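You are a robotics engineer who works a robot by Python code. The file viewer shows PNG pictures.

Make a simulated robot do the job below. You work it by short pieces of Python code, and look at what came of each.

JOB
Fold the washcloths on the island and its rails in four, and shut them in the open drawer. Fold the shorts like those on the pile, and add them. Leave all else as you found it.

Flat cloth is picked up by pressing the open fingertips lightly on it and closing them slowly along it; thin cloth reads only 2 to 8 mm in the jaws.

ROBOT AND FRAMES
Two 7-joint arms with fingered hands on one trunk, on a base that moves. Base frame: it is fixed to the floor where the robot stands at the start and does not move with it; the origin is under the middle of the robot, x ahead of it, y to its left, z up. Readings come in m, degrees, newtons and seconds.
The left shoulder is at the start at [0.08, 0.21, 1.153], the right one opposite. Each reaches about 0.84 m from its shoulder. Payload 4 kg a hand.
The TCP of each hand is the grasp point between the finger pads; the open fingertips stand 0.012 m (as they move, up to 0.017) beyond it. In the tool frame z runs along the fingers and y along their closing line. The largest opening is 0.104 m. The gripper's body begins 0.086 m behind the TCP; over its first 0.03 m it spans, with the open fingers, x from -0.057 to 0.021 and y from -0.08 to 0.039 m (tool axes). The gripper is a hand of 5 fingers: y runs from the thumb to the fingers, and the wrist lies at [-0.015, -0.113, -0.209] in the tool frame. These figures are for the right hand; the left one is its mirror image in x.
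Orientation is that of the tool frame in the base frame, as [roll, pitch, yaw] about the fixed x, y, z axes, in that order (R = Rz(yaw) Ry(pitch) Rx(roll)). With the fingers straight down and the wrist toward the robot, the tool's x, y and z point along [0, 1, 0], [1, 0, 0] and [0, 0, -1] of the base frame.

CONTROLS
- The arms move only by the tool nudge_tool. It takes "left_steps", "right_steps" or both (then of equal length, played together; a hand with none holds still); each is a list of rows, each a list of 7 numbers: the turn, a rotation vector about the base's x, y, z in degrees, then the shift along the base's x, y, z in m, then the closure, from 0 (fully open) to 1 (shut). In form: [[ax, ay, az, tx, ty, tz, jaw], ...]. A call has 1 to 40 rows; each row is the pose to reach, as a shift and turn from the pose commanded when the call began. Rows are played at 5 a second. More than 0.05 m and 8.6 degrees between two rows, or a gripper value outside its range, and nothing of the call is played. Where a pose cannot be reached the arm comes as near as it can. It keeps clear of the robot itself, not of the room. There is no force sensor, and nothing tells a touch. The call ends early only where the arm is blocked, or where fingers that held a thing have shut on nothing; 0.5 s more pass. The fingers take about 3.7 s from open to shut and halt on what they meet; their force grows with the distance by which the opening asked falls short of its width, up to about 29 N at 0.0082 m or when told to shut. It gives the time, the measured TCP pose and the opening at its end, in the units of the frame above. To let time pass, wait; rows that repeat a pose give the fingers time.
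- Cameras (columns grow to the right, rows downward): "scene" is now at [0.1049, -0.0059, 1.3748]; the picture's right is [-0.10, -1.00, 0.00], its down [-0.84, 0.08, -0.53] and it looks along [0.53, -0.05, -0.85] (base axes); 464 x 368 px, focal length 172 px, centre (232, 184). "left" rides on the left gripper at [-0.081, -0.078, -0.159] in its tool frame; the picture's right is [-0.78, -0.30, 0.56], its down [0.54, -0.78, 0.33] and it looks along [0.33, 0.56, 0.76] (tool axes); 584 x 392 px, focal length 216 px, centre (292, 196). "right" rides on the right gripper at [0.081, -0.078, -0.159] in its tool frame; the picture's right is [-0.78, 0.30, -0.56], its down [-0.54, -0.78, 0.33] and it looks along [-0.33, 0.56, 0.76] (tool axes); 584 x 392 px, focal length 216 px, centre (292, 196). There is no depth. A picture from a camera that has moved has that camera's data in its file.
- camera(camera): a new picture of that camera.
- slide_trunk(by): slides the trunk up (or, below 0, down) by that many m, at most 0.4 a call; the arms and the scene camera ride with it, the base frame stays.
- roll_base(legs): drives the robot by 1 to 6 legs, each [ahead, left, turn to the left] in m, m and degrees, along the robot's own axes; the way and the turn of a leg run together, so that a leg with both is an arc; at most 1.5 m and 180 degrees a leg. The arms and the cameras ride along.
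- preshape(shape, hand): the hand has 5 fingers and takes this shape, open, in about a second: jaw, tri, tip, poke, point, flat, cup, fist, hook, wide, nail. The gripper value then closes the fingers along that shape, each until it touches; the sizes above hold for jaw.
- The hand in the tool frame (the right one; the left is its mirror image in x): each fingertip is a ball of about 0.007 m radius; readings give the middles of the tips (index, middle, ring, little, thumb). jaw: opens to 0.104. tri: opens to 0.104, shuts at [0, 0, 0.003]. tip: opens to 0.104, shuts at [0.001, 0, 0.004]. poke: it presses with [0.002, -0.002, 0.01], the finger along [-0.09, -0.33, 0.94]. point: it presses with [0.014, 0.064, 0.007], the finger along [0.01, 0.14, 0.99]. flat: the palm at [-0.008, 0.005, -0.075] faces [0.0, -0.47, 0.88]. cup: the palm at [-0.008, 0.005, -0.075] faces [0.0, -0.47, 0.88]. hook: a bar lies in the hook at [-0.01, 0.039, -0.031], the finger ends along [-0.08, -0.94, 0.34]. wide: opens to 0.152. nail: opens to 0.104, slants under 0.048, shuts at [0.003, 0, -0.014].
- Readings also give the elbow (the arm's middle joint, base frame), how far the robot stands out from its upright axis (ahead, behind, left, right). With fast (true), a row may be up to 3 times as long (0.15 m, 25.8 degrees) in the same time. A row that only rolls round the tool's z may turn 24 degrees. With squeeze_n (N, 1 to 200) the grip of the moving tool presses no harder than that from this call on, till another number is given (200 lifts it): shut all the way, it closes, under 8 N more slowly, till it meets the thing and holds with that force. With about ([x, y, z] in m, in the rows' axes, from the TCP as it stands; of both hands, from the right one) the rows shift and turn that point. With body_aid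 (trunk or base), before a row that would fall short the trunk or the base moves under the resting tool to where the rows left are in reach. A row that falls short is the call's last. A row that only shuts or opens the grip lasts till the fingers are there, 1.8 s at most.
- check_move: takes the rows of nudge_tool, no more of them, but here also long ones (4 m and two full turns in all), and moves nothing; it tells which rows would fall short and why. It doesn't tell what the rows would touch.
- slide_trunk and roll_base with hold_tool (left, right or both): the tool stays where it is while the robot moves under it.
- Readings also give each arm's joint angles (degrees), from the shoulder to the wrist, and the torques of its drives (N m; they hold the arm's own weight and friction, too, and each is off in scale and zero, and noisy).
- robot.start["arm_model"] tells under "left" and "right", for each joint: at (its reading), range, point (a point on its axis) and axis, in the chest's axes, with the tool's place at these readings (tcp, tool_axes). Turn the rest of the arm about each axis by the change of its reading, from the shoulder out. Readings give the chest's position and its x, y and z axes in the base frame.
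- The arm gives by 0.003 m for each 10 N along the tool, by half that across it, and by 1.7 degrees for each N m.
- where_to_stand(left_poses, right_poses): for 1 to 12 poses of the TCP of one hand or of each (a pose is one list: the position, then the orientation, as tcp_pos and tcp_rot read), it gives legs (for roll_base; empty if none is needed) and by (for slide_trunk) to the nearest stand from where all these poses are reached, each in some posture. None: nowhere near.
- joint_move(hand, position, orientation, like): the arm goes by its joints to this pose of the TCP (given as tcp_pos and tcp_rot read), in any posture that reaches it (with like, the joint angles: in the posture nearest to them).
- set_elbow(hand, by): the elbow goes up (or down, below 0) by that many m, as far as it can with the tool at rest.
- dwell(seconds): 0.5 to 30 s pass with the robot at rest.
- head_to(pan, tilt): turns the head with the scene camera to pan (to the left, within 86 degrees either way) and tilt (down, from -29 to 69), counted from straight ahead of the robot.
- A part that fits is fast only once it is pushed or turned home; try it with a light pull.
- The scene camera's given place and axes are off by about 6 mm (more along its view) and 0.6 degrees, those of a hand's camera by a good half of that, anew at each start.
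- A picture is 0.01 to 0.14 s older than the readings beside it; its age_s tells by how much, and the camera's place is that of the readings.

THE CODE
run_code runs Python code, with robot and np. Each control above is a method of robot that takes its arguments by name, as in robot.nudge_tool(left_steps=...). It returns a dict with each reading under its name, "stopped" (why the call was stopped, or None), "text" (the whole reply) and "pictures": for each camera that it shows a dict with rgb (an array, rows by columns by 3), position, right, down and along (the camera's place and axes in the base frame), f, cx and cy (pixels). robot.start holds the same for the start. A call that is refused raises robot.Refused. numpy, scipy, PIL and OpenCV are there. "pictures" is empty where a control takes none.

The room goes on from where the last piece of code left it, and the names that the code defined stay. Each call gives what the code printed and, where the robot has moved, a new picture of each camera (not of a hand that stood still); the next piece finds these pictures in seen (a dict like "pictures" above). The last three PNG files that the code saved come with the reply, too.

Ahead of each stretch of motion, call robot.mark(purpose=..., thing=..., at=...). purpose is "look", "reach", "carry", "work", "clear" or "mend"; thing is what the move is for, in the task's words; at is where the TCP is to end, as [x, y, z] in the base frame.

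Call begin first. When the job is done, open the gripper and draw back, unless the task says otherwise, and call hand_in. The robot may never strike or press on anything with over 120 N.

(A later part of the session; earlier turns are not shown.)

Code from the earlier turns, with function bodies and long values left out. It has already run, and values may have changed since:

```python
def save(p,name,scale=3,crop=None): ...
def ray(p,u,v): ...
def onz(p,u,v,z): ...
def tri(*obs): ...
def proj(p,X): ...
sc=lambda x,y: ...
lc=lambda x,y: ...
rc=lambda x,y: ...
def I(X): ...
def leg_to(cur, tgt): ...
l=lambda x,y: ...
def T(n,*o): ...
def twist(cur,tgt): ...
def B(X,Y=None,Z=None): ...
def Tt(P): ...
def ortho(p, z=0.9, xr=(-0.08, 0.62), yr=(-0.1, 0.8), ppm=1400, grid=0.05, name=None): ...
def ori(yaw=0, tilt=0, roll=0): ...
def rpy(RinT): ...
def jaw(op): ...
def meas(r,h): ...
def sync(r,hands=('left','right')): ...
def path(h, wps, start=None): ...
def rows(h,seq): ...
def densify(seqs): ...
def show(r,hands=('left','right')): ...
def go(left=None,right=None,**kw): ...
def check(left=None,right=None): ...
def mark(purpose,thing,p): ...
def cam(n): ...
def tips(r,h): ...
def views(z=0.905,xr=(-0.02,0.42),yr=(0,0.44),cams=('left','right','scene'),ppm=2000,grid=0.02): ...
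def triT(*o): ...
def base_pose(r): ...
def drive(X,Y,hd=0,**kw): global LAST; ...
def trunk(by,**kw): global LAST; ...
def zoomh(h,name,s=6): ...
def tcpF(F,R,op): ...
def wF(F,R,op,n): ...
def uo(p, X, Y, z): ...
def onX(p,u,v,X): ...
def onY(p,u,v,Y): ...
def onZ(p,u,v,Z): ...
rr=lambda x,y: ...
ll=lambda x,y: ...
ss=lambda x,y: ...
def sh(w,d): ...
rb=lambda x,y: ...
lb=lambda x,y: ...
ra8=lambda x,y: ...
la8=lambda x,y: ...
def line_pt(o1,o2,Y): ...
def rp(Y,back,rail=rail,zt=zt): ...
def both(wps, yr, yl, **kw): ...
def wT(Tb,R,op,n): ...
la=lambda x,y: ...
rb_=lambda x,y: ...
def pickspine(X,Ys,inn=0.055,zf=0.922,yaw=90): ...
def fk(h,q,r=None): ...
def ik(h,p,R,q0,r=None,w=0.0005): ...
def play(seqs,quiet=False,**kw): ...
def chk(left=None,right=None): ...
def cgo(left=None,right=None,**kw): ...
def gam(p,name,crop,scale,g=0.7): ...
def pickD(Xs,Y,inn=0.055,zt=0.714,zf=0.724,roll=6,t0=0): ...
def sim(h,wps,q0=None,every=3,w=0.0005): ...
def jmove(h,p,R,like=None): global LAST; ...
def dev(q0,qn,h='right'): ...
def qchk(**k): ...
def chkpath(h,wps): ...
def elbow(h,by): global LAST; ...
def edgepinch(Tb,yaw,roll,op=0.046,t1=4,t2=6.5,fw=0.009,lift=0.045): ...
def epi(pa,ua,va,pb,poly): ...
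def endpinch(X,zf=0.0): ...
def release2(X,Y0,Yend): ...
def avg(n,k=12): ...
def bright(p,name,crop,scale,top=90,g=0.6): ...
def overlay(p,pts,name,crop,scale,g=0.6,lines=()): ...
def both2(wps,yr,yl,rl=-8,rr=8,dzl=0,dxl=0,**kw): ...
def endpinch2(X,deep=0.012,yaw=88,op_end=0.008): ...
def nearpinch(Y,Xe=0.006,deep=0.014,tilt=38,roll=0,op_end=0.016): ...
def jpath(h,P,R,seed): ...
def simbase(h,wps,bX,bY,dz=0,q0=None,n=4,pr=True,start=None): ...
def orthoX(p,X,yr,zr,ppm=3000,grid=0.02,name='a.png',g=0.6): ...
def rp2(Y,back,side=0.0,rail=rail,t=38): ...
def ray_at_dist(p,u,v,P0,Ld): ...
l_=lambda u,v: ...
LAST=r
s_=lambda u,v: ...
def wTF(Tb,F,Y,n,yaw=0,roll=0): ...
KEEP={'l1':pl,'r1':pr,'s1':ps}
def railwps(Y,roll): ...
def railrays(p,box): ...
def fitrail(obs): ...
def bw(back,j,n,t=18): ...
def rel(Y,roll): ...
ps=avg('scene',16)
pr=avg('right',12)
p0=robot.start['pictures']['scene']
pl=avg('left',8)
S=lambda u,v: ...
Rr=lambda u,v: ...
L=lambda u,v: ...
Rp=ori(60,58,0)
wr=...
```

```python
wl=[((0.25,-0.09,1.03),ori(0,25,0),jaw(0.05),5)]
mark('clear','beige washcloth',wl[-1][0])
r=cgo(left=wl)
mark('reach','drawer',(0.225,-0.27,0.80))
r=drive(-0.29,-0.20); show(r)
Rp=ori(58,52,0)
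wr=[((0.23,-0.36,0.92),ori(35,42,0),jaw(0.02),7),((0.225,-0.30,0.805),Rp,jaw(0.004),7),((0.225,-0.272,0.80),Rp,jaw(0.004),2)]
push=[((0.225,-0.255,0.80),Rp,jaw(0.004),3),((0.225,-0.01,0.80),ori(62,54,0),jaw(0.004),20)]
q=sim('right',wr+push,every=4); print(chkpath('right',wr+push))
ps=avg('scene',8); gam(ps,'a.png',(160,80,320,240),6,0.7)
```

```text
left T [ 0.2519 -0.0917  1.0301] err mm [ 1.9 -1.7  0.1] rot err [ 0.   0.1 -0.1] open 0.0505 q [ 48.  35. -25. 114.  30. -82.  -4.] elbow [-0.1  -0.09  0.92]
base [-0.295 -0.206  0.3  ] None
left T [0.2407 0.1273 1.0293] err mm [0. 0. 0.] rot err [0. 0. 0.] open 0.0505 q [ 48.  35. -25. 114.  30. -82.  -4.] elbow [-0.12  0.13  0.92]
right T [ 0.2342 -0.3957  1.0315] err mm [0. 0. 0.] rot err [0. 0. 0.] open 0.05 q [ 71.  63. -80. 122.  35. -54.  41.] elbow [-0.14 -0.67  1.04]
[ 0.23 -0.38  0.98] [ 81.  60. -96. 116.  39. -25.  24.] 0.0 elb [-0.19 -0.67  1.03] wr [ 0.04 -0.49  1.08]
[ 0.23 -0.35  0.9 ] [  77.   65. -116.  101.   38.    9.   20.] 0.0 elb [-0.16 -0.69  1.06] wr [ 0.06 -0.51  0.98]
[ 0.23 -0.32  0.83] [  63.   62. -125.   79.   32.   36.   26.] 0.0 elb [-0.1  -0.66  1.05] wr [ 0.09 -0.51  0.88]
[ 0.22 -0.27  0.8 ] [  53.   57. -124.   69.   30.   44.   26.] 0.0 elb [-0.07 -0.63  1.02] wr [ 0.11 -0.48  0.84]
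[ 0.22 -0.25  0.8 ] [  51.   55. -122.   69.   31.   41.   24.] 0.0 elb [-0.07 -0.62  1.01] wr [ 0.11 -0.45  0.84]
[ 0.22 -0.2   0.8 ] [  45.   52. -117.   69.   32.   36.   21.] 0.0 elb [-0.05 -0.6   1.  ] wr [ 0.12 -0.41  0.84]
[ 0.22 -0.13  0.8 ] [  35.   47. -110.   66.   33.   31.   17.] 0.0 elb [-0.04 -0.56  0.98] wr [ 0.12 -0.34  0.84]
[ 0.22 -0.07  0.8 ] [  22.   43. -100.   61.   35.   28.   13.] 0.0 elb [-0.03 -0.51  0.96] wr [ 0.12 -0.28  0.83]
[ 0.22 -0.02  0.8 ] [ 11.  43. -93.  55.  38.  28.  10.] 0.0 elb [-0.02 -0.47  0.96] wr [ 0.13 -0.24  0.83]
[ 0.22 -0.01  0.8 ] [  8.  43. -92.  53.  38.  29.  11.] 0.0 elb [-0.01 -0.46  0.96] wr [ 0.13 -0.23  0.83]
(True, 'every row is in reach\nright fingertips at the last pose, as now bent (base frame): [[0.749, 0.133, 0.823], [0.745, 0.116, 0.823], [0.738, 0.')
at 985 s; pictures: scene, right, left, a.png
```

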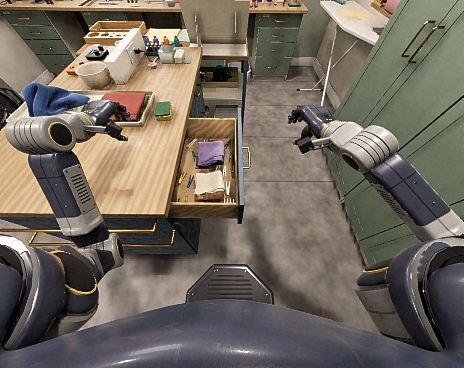

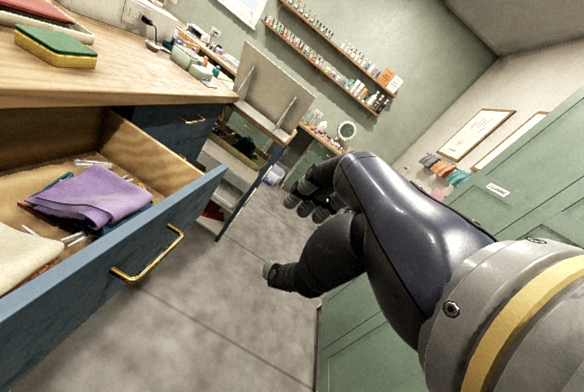

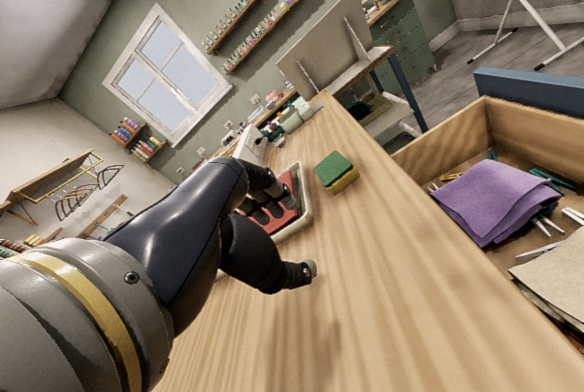

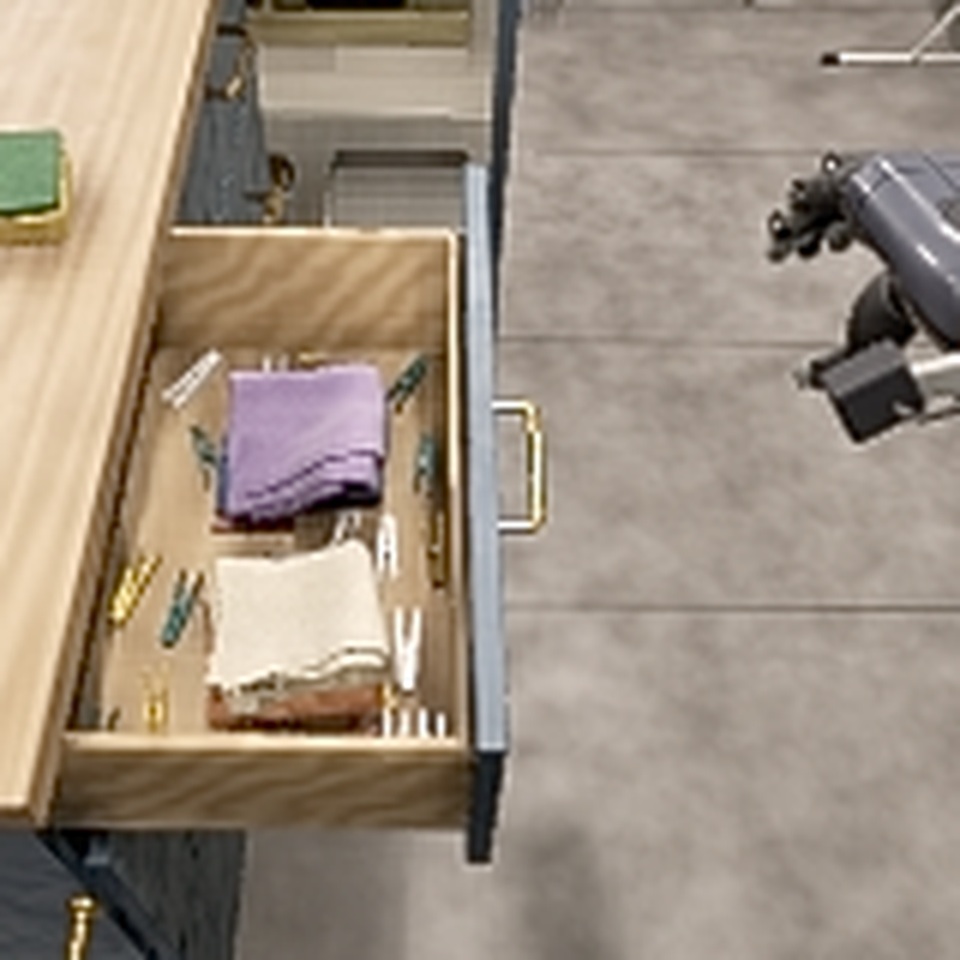

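```python
print(onZ(ps,160+506/6,80+752/6,0.866).round(3),onZ(ps,160+486/6,80+168/6,0.866).round(3),onZ(ps,160+30/6,80+800/6,0.9).round(3))
Xp,Zp=0.20,0.775
wr=[((0.215,-0.36,0.915),ori(35,42,0),jaw(0.02),7),((Xp,-0.305,0.79),Rp,jaw(0.004),7),((Xp,-0.272,Zp),Rp,jaw(0.004),3)]
push=[((Xp,-0.255,Zp),Rp,jaw(0.004),3),((Xp,-0.02,Zp),ori(61,54,0),jaw(0.004),19),((Xp,0.008,Zp),ori(61,54,0),jaw(0.004),5)]
mark('reach','drawer',(Xp,-0.265,Zp))
r=cgo(right=wr)
mark('work','drawer',(Xp,0.012,Zp))
r=cgo(right=push); print(tips(r,'right').round(4))
pr=avg('right',8); gam(pr,'a.png',(0,0,584,392),2,0.5)
ps=avg('scene',8); gam(ps,'b.png',(130,100,290,280),6,0.6)
```

```text
[ 0.058 -0.243  0.866] [ 0.591 -0.242  0.866] [0.013 0.005 0.9  ]
right T [ 0.1999 -0.2732  0.7746] err mm [-0.1 -1.2 -0.4] rot err [ 0.1 -0.1 -0.1] open 0.0053 q [  56.   55. -128.   69.   32.   46.   21.] elbow [-0.08 -0.63  1.01]
right T [0.1996 0.0065 0.7746] err mm [-0.4 -1.5 -0.4] rot err [ 0.1  0.2 -0. ] open 0.0053 q [  4.  38. -89.  51.  41.  30.   3.] elbow [-0.03 -0.45  0.94]
[[ 0.1982  0.0169  0.7791]
 [ 0.2142  0.009   0.7796]
 [ 0.2267 -0.0016  0.7827]
 [ 0.2363 -0.0162  0.7915]
 [ 0.1974  0.0027  0.7645]]
at 995 s; pictures: scene, right, a.png, b.png
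```

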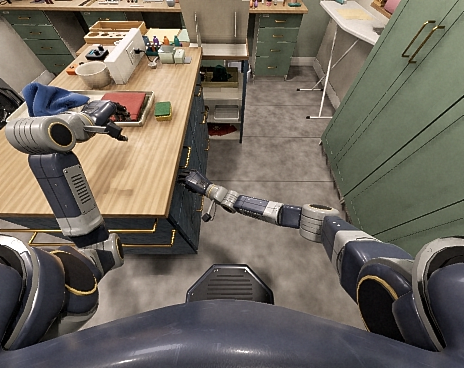

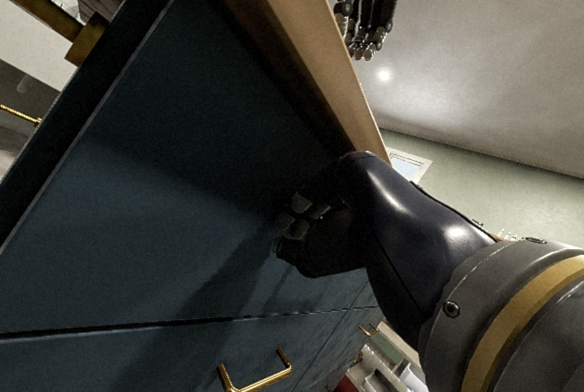

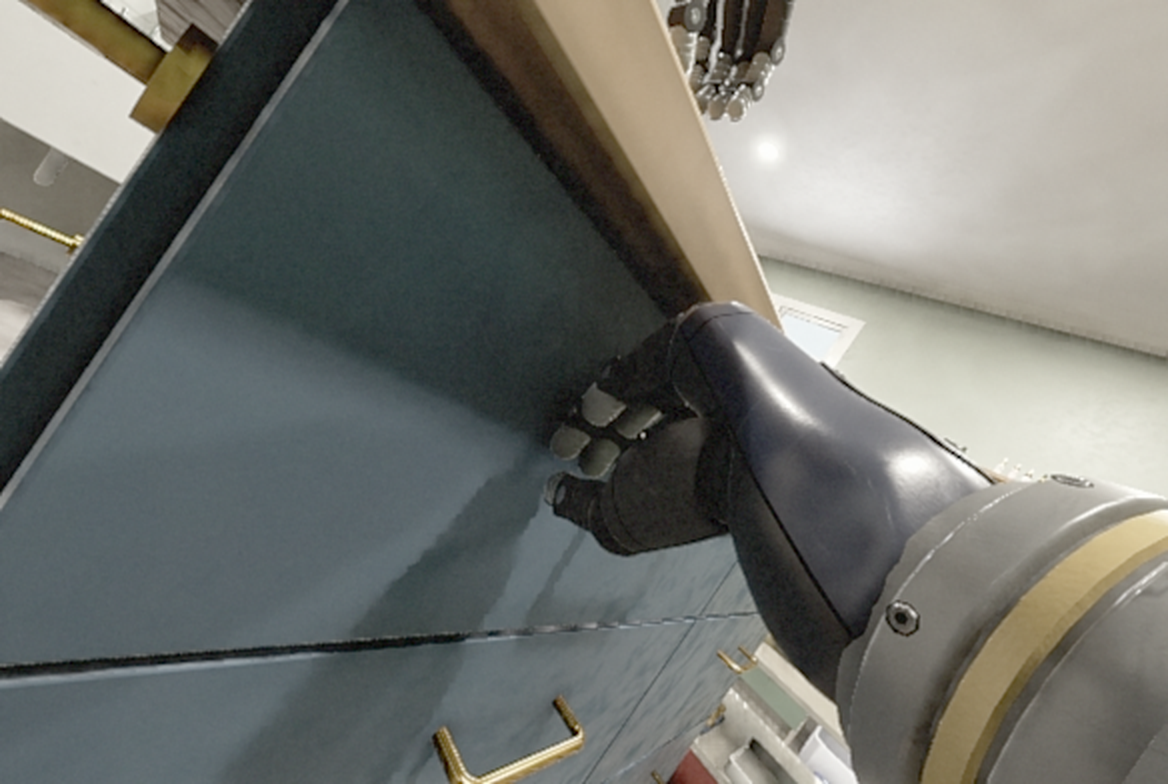

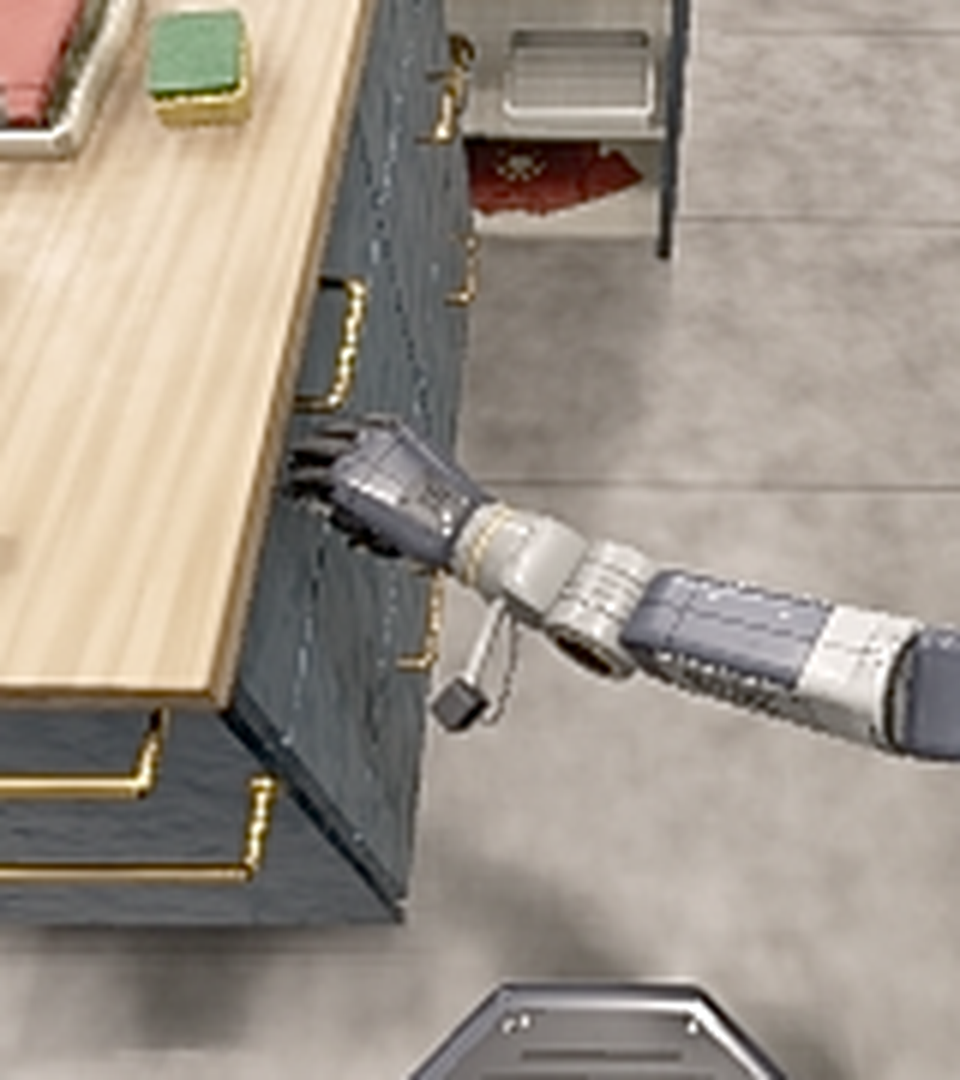

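```python
print(LAST['right_joint torques'])
r=cgo(right=[((Xp,0.016,Zp),ori(61,54,0),jaw(0.004),3)]); print(tips(r,'right').round(4)); print(r['right_joint torques'])
pr=avg('right',8); gam(pr,'a.png',(0,0,584,392),2,0.5)
```

```text
[0.62, 9.2, 4.59, 3.22, -0.09, 1.85, 0.12]
right T [0.2003 0.0127 0.7757] err mm [ 0.3 -3.3  0.7] rot err [ 0.2  0.2 -0.1] open 0.0045 q [  2.  38. -88.  50.  42.  30.   3.] elbow [-0.03 -0.44  0.94]
[[ 0.1979  0.0217  0.7789]
 [ 0.2149  0.0151  0.7807]
 [ 0.2274  0.0045  0.7838]
 [ 0.2369 -0.0101  0.7925]
 [ 0.1981  0.009   0.7656]]
[-0.27, 8.33, 3.94, 4.23, -0.11, 1.75, 0.12]
at 996 s; pictures: scene, right, a.png
```

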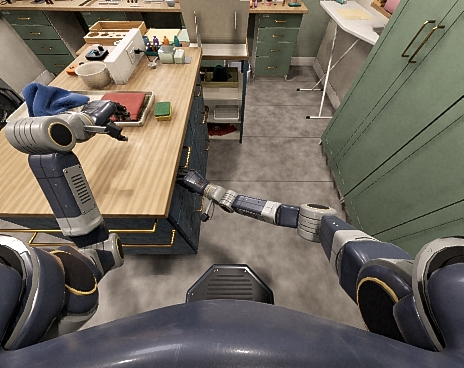

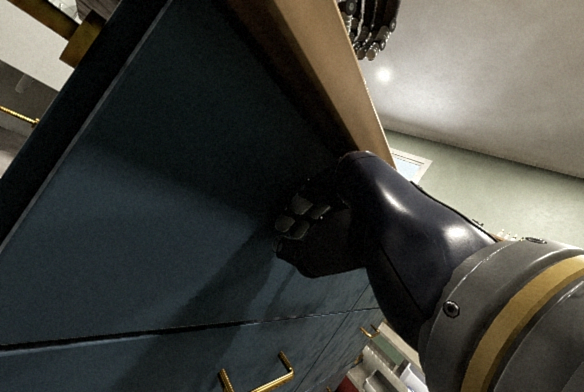

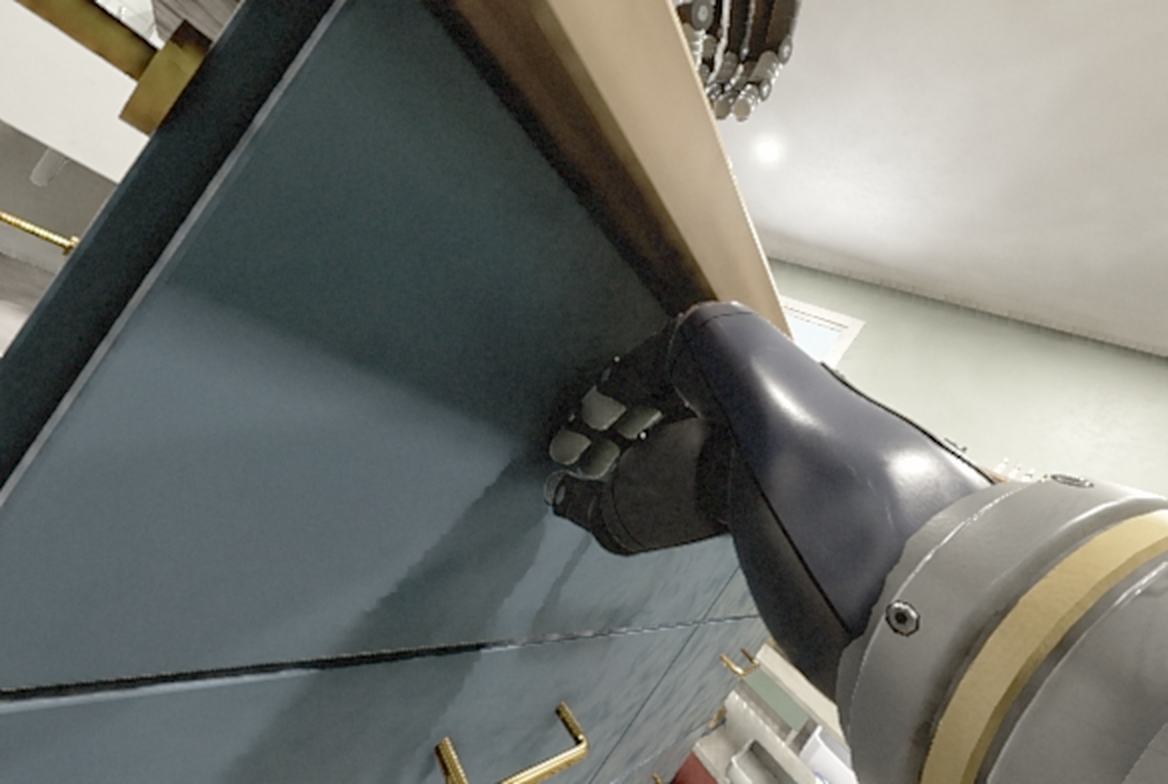

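```python
wr=[((0.195,-0.07,0.79),ori(56,50,0),jaw(0.02),4),((0.19,-0.18,0.92),ori(30,38,3),jaw(0.04),7),((0.20,-0.29,1.05),ori(5,28,5),jaw(0.05),7)]
sim('right',wr,every=5)
mark('clear','drawer',wr[-1][0])
r=cgo(right=wr)
pl=avg('left',12); KEEP['l4']=pl
gam(KEEP['s1'],'a.png',(150,40,280,100),10,0.8)
gam(KEEP['l1'],'b.png',(270,75,460,190),7,0.7)
gam(KEEP['r1'],'c.png',(115,30,305,170),7,0.7)
```

```text
[ 0.19 -0.09  0.8 ] [ 37.  31. -99.  77.  38.  12.  -5.] 0.0 elb [-0.1  -0.52  0.92] wr [ 0.07 -0.28  0.85]
[ 0.19 -0.16  0.9 ] [ 70.   6. -98. 109.  15. -31.  -6.] 0.0 elb [-0.22 -0.45  0.88] wr [ 0.02 -0.31  0.99]
[ 0.2  -0.26  1.01] [ 38.  28. -64. 127.   5. -70.  28.] 0.0 elb [-0.12 -0.51  0.91] wr [ 0.01 -0.34  1.13]
[ 0.2  -0.29  1.05] [ 28.  42. -55. 127.   6. -90.  38.] 0.0 elb [-0.05 -0.52  0.94] wr [ 0.01 -0.34  1.18]
right T [ 0.1994 -0.2917  1.0503] err mm [-0.6 -1.7  0.3] rot err [0.2 0.2 0.1] open 0.0488 q [ 106.  -54. -112.  128.  -25.  -78.  -33.] elbow [-0.16 -0.18  0.99]
at 1001 s; pictures: scene, right, a.png, b.png, c.png
```

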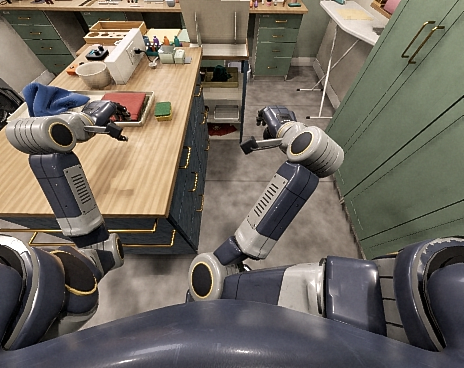

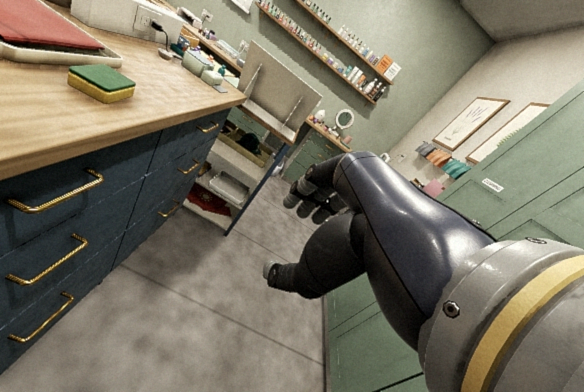

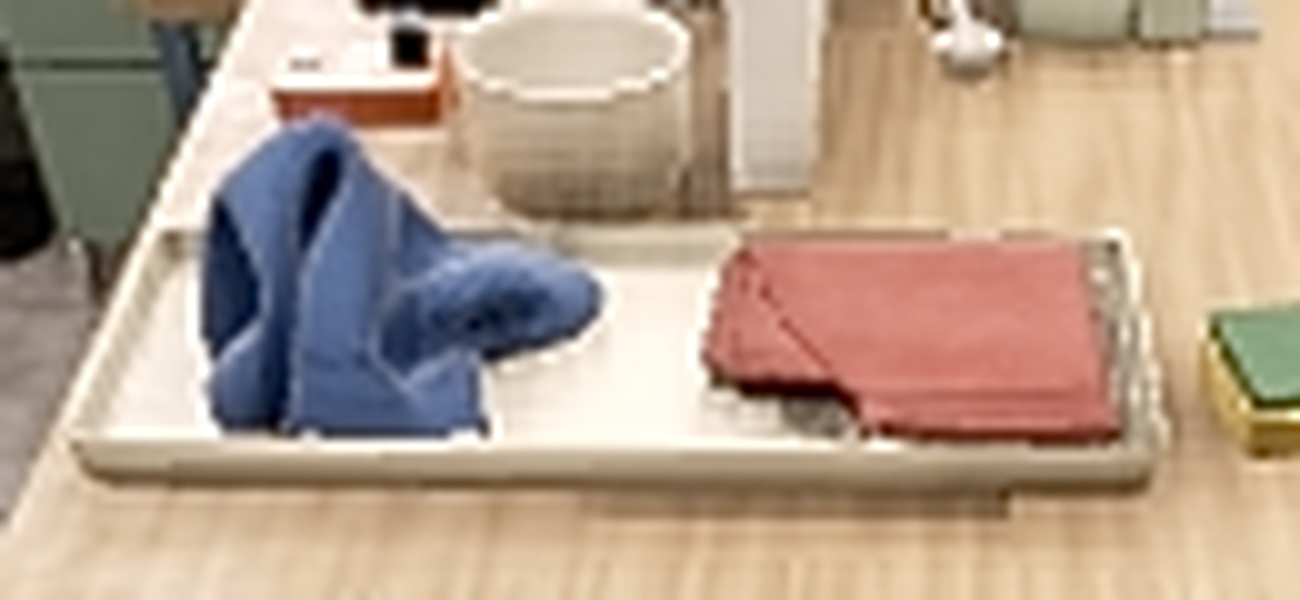

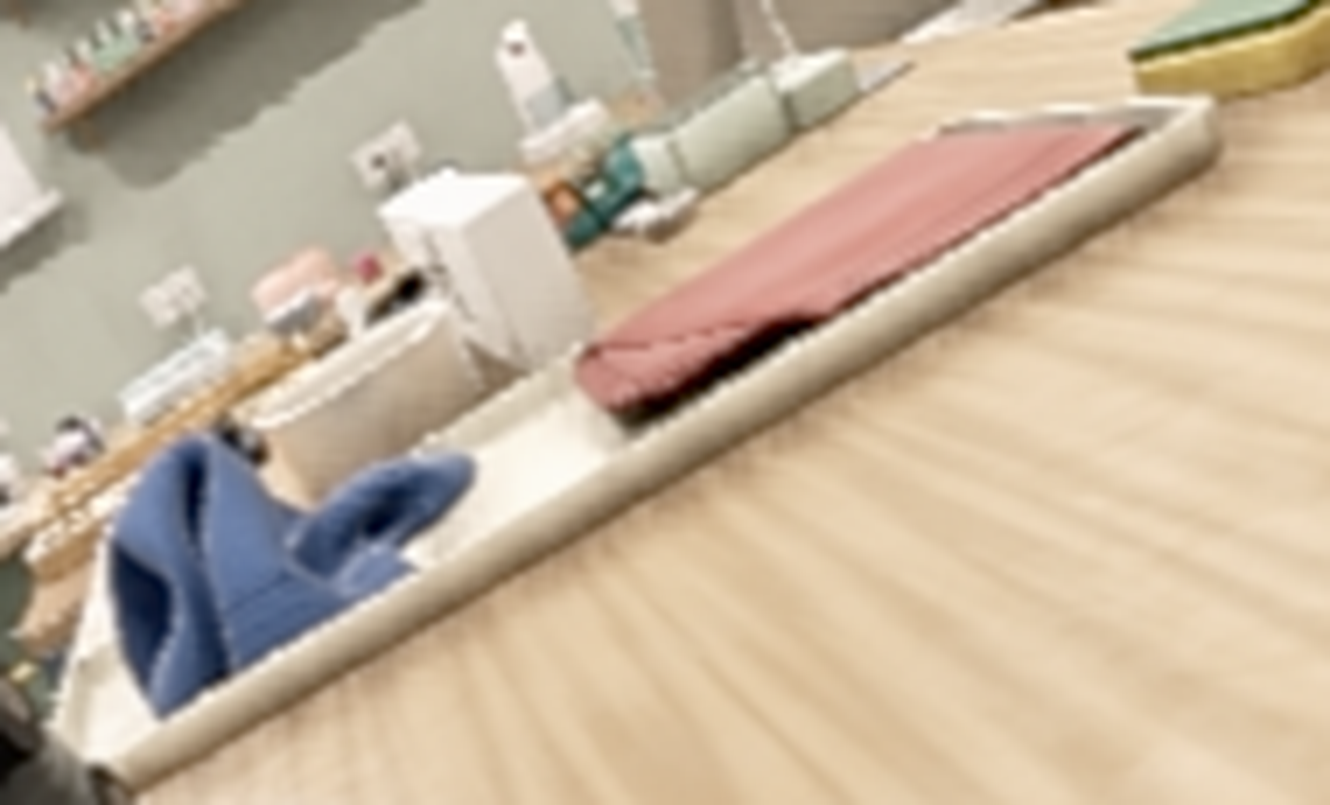

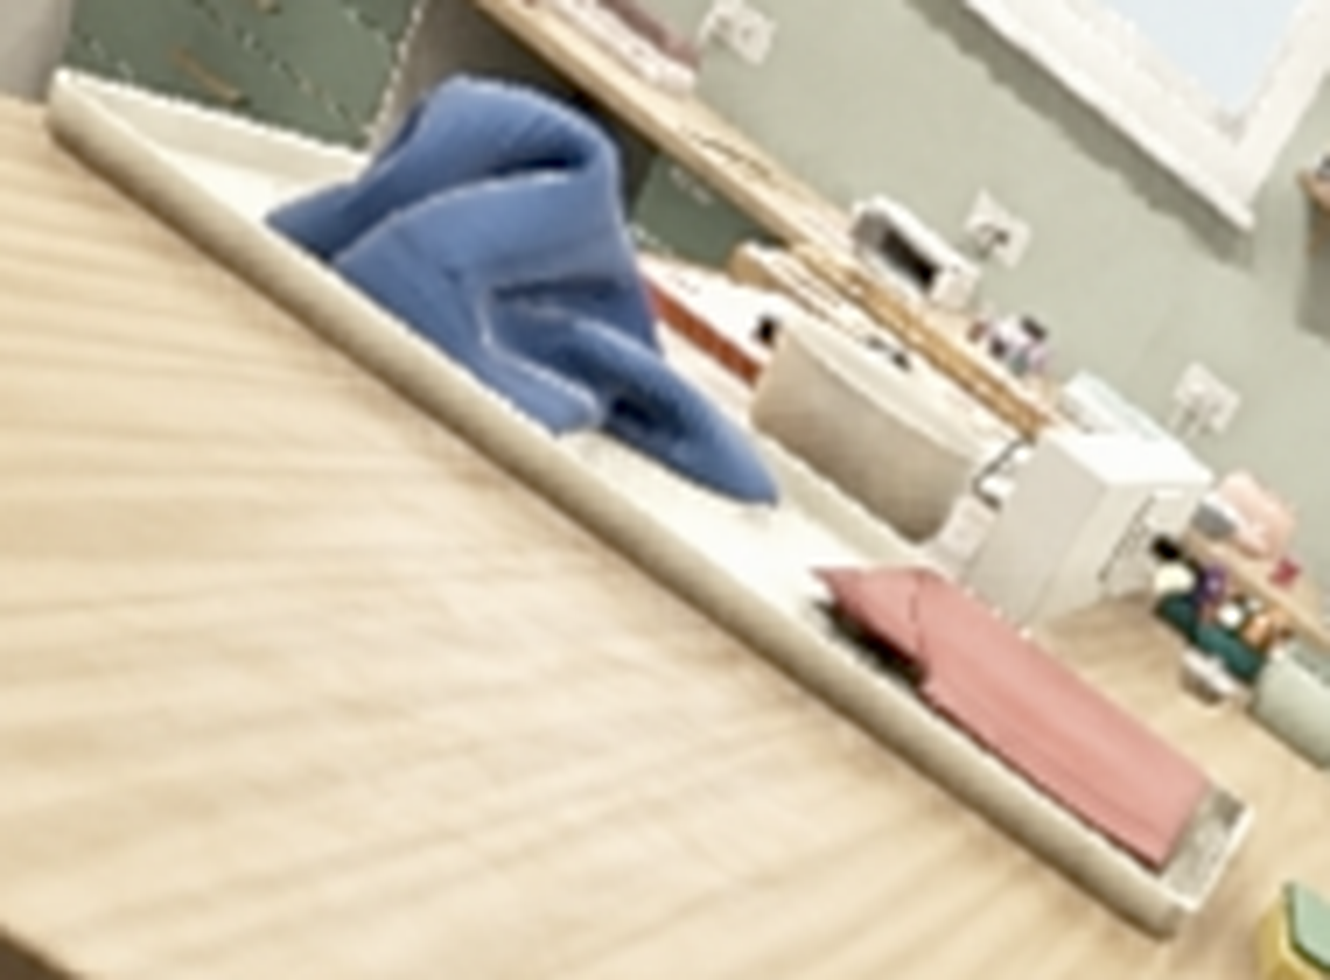

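```python
P=(0.22,-0.40,1.06);Rr_=ori(5,25,5)
q1=jpath('right',P,Rr_,[65,65,-75,120,35,-62,42])
w=[((0.22,-0.42,1.06),ori(5,25,5),jaw(0.05),7),((0.22,-0.52,1.06),ori(10,22,8),jaw(0.05),6)]
sim('right',w)
```

```text
q1 [ 65.  68. -71. 123.  41. -69.  45.] 0.0 elb [-0.11 -0.67  1.06]
    [ 0.177 -0.286  0.972] min tip z 0.954
    [ 0.16  -0.313  0.916] min tip z 0.901
    [ 0.159 -0.358  0.896] min tip z 0.883
    [ 0.174 -0.4    0.918] min tip z 0.904
    [ 0.2   -0.419  0.976] min tip z 0.96
[ 0.21 -0.33  1.05] [ 107.  -66. -103.  128.  -26.  -73.  -48.] 0.068 elb [-0.15 -0.15  1.05] wr [ 0.01 -0.37  1.18]
[ 0.22 -0.4   1.06] [107. -66. -97. 131. -21. -60. -55.] 0.326 elb [-0.15 -0.15  1.05] wr [-0.   -0.38  1.16]
[ 0.22 -0.46  1.06] [107. -66. -90. 132. -15. -50. -62.] 0.579 elb [-0.15 -0.15  1.05] wr [-0.01 -0.39  1.14]
[ 0.22 -0.52  1.06] [ 63.  47. -36. 110.  57. -83.  -1.] 0.0 elb [-0.13 -0.6   0.96] wr [ 0.05 -0.59  1.21]
[ 0.22 -0.52  1.06] [ 63.  48. -35. 108.  59. -84.  -3.] 0.0 elb [-0.13 -0.61  0.96] wr [ 0.05 -0.59  1.21]
at 1001 s; pictures: none, as the robot has not moved
```

```python
mark('clear','drawer',P)
try:
    jmove('right',P,Rr_,like=q1)
except robot.Refused as e:
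    print('refused',e)
```

```text
refused it found no way there; nothing moved
at 1001 s; pictures: scene
```

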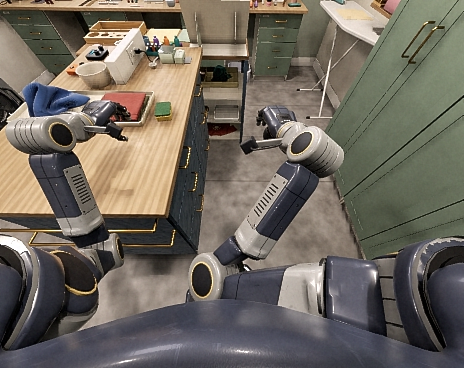

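```python
cands={'a':[((0.20,-0.34,0.95),ori(5,30,5),jaw(0.05),6),((0.21,-0.48,0.95),ori(8,28,8),jaw(0.05),7),((0.23,-0.46,1.06),ori(8,24,8),jaw(0.05),6)],
'b':[((0.19,-0.33,0.97),ori(10,38,5),jaw(0.05),6),((0.20,-0.46,0.97),ori(15,34,12),jaw(0.05),7),((0.23,-0.44,1.06),ori(8,24,8),jaw(0.05),6)],
'c':[((0.20,-0.31,0.92),ori(10,32,5),jaw(0.05),6),((0.21,-0.48,0.92),ori(15,28,12),jaw(0.05),8),((0.23,-0.46,1.06),ori(8,24,8),jaw(0.05),7)]}
for k,w in cands.items():
    print(k,chkpath('right',w)); sim('right',w)
```

```text
a (False, 'right hand would fall short: row 8, 9 (row 8: joint 1 at its end (1 is at the shoulder); short by 0.005 m and 0.0 degrees; another posture o')
[ 0.2  -0.31  1.  ] [ 101.  -43. -100.  128.  -12.  -69.  -32.] 0.0 elb [-0.2  -0.21  0.95] wr [ 0.   -0.36  1.13]
[ 0.2  -0.34  0.95] [ 95. -32. -84. 125.   5. -62. -35.] 0.0 elb [-0.22 -0.25  0.92] wr [ 0.   -0.39  1.07]
[ 0.2  -0.41  0.95] [107.  -8. -90. 124.  24. -63. -24.] 0.06 elb [-0.22 -0.37  0.88] wr [-0.   -0.46  1.06]
[ 0.21 -0.47  0.95] [ 87.  24. -69. 116.  47. -60. -11.] 0.0 elb [-0.23 -0.53  0.9 ] wr [ 0.02 -0.54  1.08]
[ 0.22 -0.47  0.98] [ 80.  34. -63. 116.  49. -63.  -2.] 0.0 elb [-0.2  -0.57  0.92] wr [ 0.03 -0.55  1.11]
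[ 0.23 -0.46  1.05] [ 68.  51. -54. 115.  53. -71.  14.] 0.0 elb [-0.14 -0.63  0.98] wr [ 0.05 -0.53  1.19]
[ 0.23 -0.46  1.06] [ 67.  53. -53. 115.  54. -73.  15.] 0.0 elb [-0.13 -0.63  0.99] wr [ 0.05 -0.53  1.2 ]
b (True, 'every row is in reach\nright fingertips at the last pose, as now bent (base frame): [[0.326, 0.001, 1.07], [0.311, -0.006, 1.068], [0.295, -0')
[ 0.2  -0.3   1.01] [ 98. -40. -97. 130.  -5. -68. -34.] 0.0 elb [-0.2  -0.22  0.95] wr [-0.01 -0.36  1.12]
[ 0.19 -0.33  0.97] [ 86. -29. -74. 128.  20. -58. -42.] 0.0 elb [-0.24 -0.26  0.92] wr [-0.02 -0.4   1.06]
[ 0.19 -0.39  0.97] [ 93.   4. -77. 125.  40. -60. -23.] 0.0 elb [-0.23 -0.43  0.88] wr [-0.01 -0.48  1.07]
[ 0.2  -0.45  0.97] [ 90.  22. -66. 116.  63. -61. -24.] 0.0 elb [-0.23 -0.52  0.9 ] wr [ 0.01 -0.56  1.07]
[ 0.21 -0.45  0.99] [ 81.  32. -62. 116.  58. -62.  -9.] 0.0 elb [-0.2  -0.57  0.92] wr [ 0.03 -0.55  1.11]
[ 0.23 -0.44  1.05] [ 66.  50. -54. 117.  51. -71.  15.] 0.0 elb [-0.14 -0.62  0.97] wr [ 0.05 -0.52  1.19]
[ 0.23 -0.44  1.06] [ 64.  53. -53. 117.  50. -74.  19.] 0.0 elb [-0.12 -0.63  0.99] wr [ 0.05 -0.51  1.2 ]
c (True, 'every row is in reach\nright fingertips at the last pose, as now bent (base frame): [[0.307, -0.003, 1.07], [0.292, -0.01, 1.068], [0.275, -0')
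[ 0.2  -0.3   0.98] [ 97. -40. -95. 126.  -7. -66. -33.] 0.0 elb [-0.21 -0.22  0.94] wr [ 0.   -0.36  1.11]
[ 0.2  -0.31  0.92] [ 84. -29. -74. 121.  13. -54. -39.] 0.0 elb [-0.25 -0.27  0.92] wr [ 0.   -0.38  1.04]
[ 0.2  -0.37  0.92] [103. -17. -83. 120.  29. -67. -39.] 0.0 elb [-0.21 -0.32  0.89] wr [ 0.01 -0.45  1.04]
[ 0.21 -0.46  0.92] [ 89.  19. -69. 111.  57. -60. -26.] 0.0 elb [-0.23 -0.51  0.89] wr [ 0.03 -0.55  1.04]
[ 0.21 -0.48  0.93] [ 86.  27. -65. 107.  63. -61. -24.] 0.0 elb [-0.22 -0.54  0.91] wr [ 0.04 -0.58  1.05]
[ 0.22 -0.47  1.  ] [ 74.  41. -58. 113.  56. -66.  -0.] 0.0 elb [-0.18 -0.6   0.94] wr [ 0.05 -0.55  1.14]
[ 0.23 -0.46  1.06] [ 66.  53. -53. 115.  53. -73.  15.] 0.0 elb [-0.13 -0.63  0.99] wr [ 0.05 -0.53  1.2 ]
at 1001 s; pictures: scene
```

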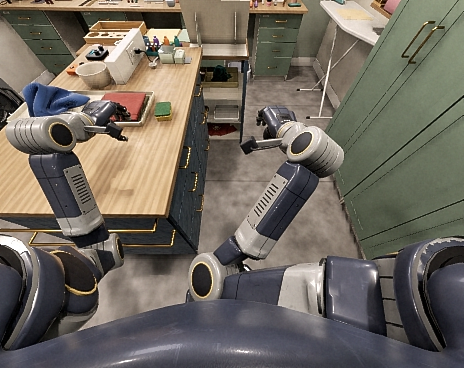

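```python
mark('clear','drawer',cands['b'][-1][0])
r=cgo(right=cands['b'])
mark('reach','shorts',(0.24,0.5,1.03))
r=drive(-0.305,0.17); show(r)
pl=avg('left',16); pr=avg('right',16); ps=avg('scene',16)
KEEP.update({'l5':pl,'r5':pr,'s5':ps})
gam(pl,'a.png',(270,60,490,260),6,0.7); gam(ps,'b.png',(90,70,260,150),8,0.8); gam(pr,'c.png',(0,0,300,200),4,0.7)
```

```text
right T [ 0.2301 -0.4415  1.0604] err mm [ 0.1 -1.5  0.4] rot err [-0.1 -0.  -0.1] open 0.049 q [ 64.  53. -53. 117.  50. -74.  19.] elbow [-0.12 -0.63  0.99]
base [-0.302  0.166 -0.1  ] None
left T [0.2312 0.4949 1.0294] err mm [0. 0. 0.] rot err [0. 0. 0.] open 0.0505 q [ 48.  35. -25. 114.  30. -82.  -4.] elbow [-0.12  0.5   0.92]
right T [ 0.2186 -0.0726  1.0606] err mm [0. 0. 0.] rot err [0. 0. 0.] open 0.049 q [ 64.  53. -53. 117.  50. -74.  19.] elbow [-0.14 -0.26  0.99]
at 1008 s; pictures: scene, right, left, a.png, b.png, c.png
```

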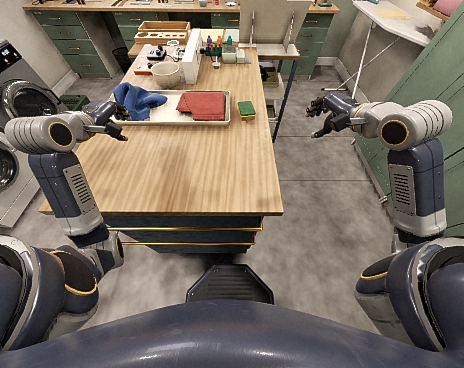

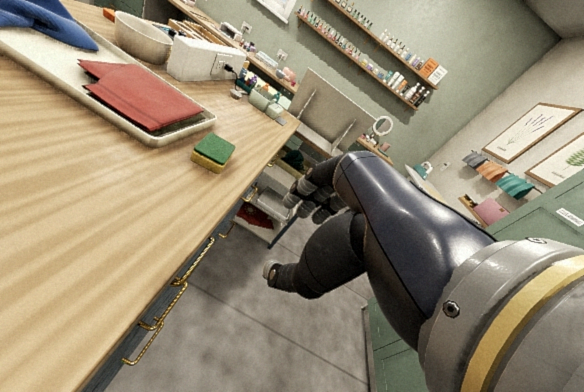

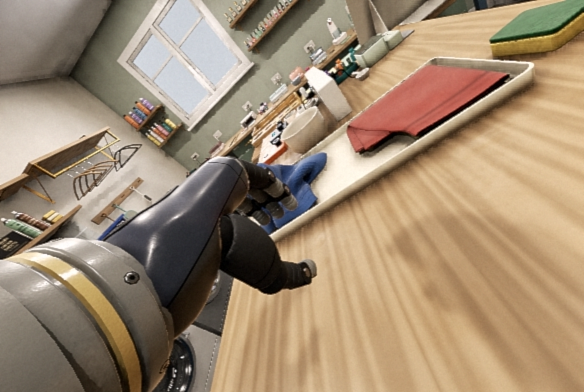

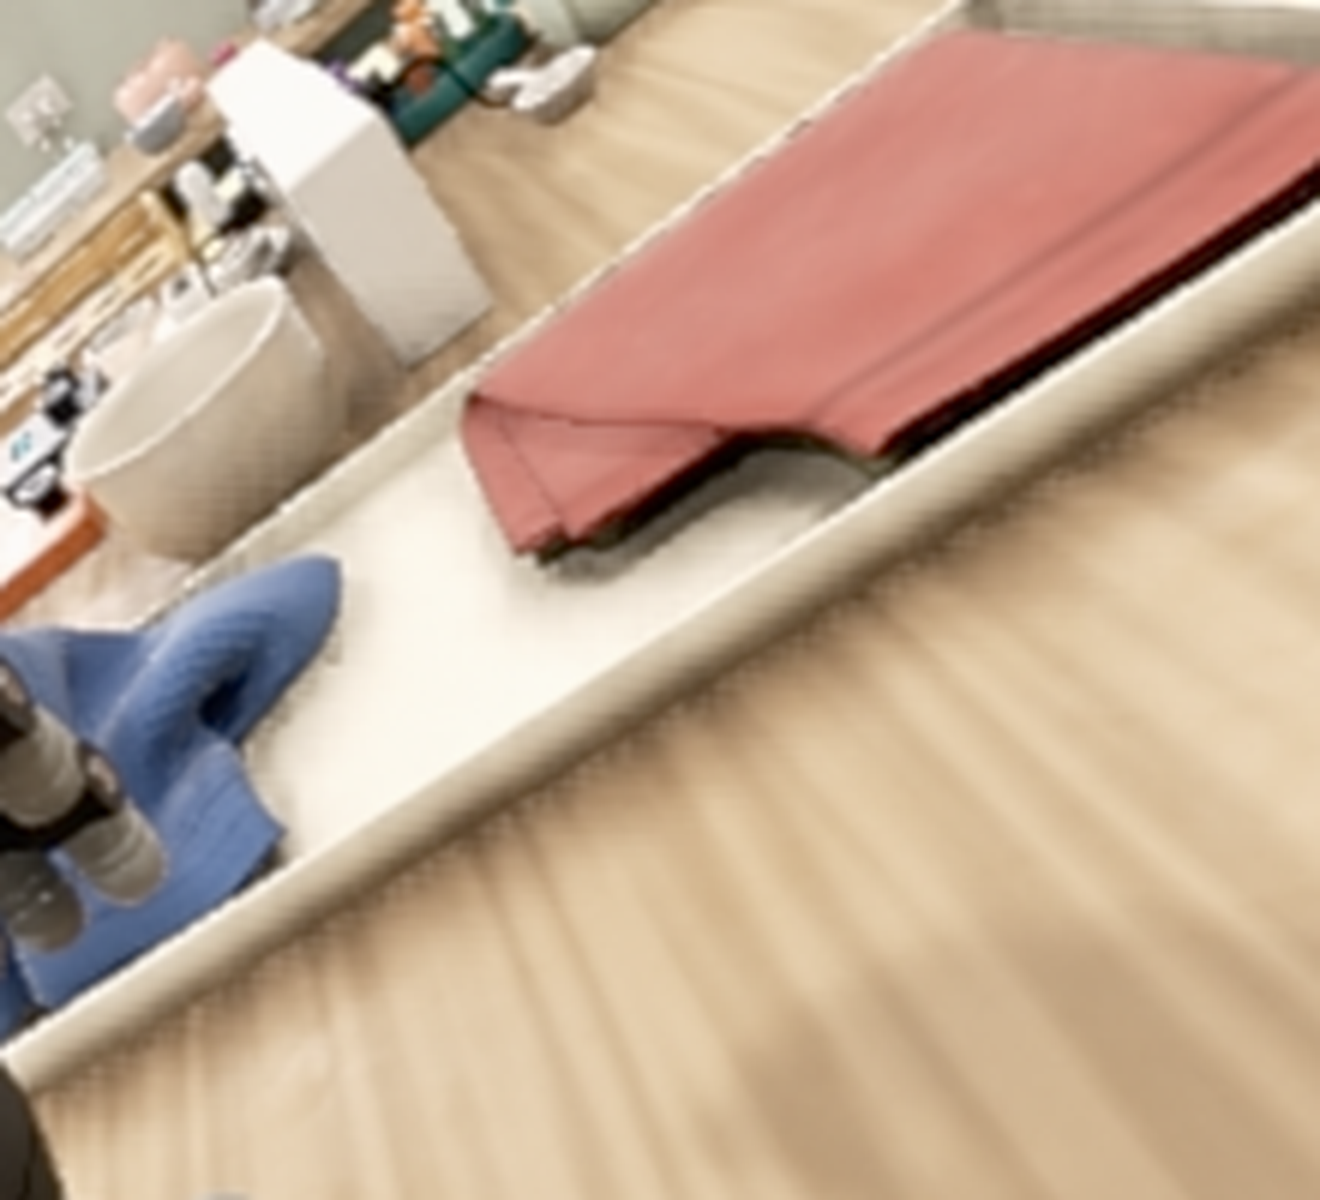

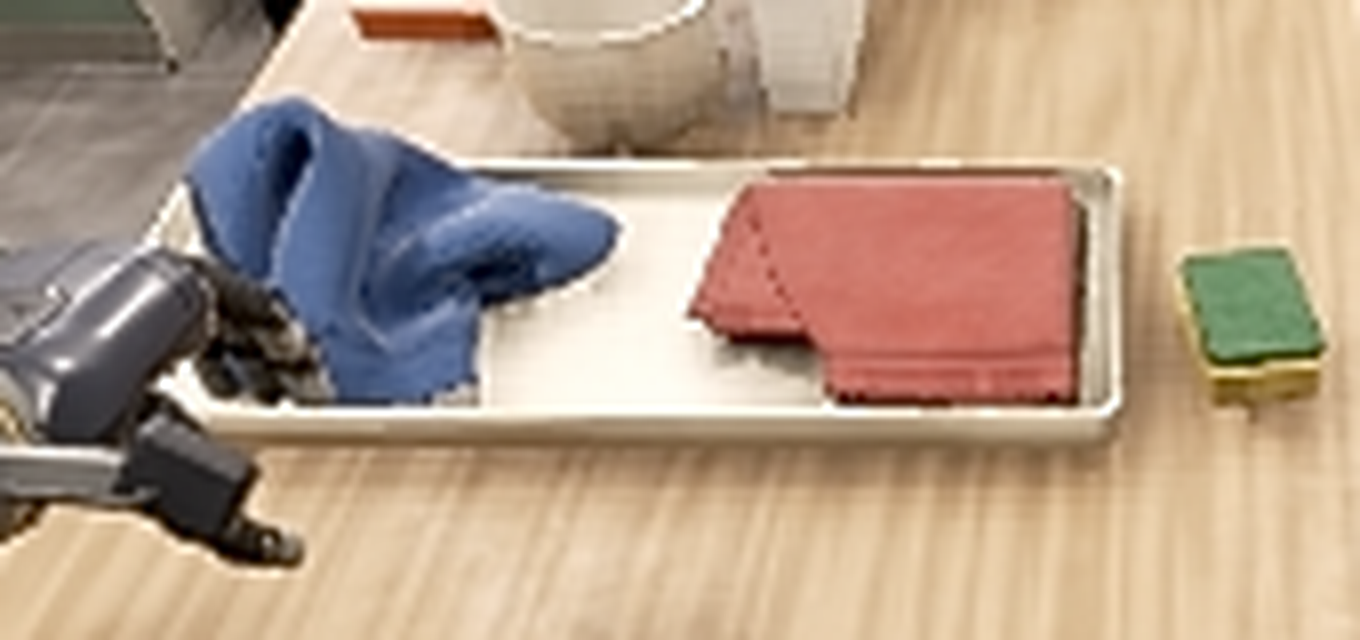

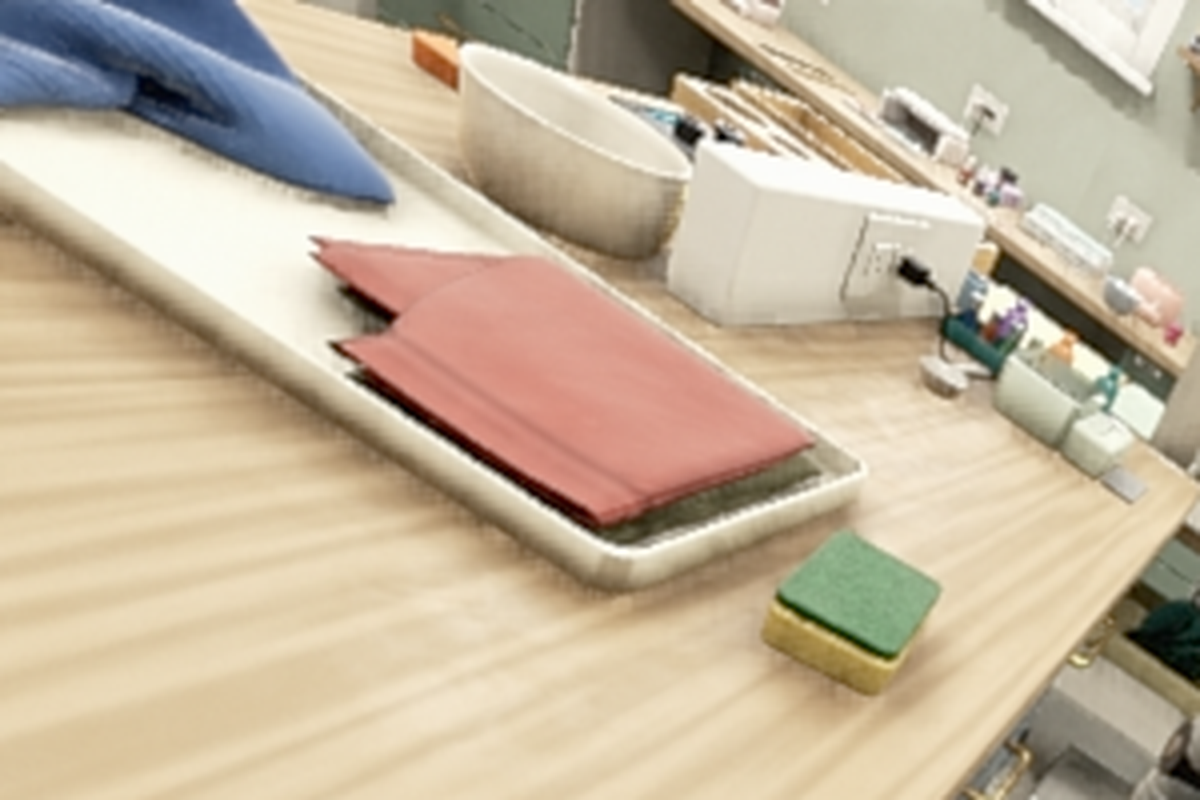

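```python
Lp=lambda u,v:(pl,270+u/6,60+v/6); Sp=lambda u,v:(ps,90+u/8,70+v/8); Rp_=lambda u,v:(pr,u/4,v/4)
print('waist outer',triT(Lp(880,452),Rp_(335,345)))
print('hem outer',triT(Lp(520,552),Rp_(312,238)))
print('fold outer',triT(Lp(475,397),Sp(748,186)))
print('fold inner',triT(Lp(960,32),Rp_(815,442)))
print('waist inner',triT((pl,508,74),Rp_(602,527)))
ortho(pl,0.925,(0.38,0.68),(0.14,0.50),3200,0.02,'a.png'); ortho(pr,0.925,(0.38,0.68),(0.14,0.50),3200,0.02,'b.png'); ortho(ps,0.925,(0.38,0.68),(0.14,0.50),3200,0.02,'c.png')
```

```text
waist outer (array([0.41 , 0.329, 0.931]), [0.0008, 0.0008])
hem outer (array([0.475, 0.413, 0.929]), [0.0008, 0.0008])
fold outer (array([0.586, 0.395, 0.935]), [0.002, 0.002])
fold inner (array([0.591, 0.207, 0.936]), [0.0026, 0.0026])
waist inner (array([0.414, 0.201, 0.928]), [0.0021, 0.0021])
at 1008 s; pictures: a.png, b.png, c.png
```

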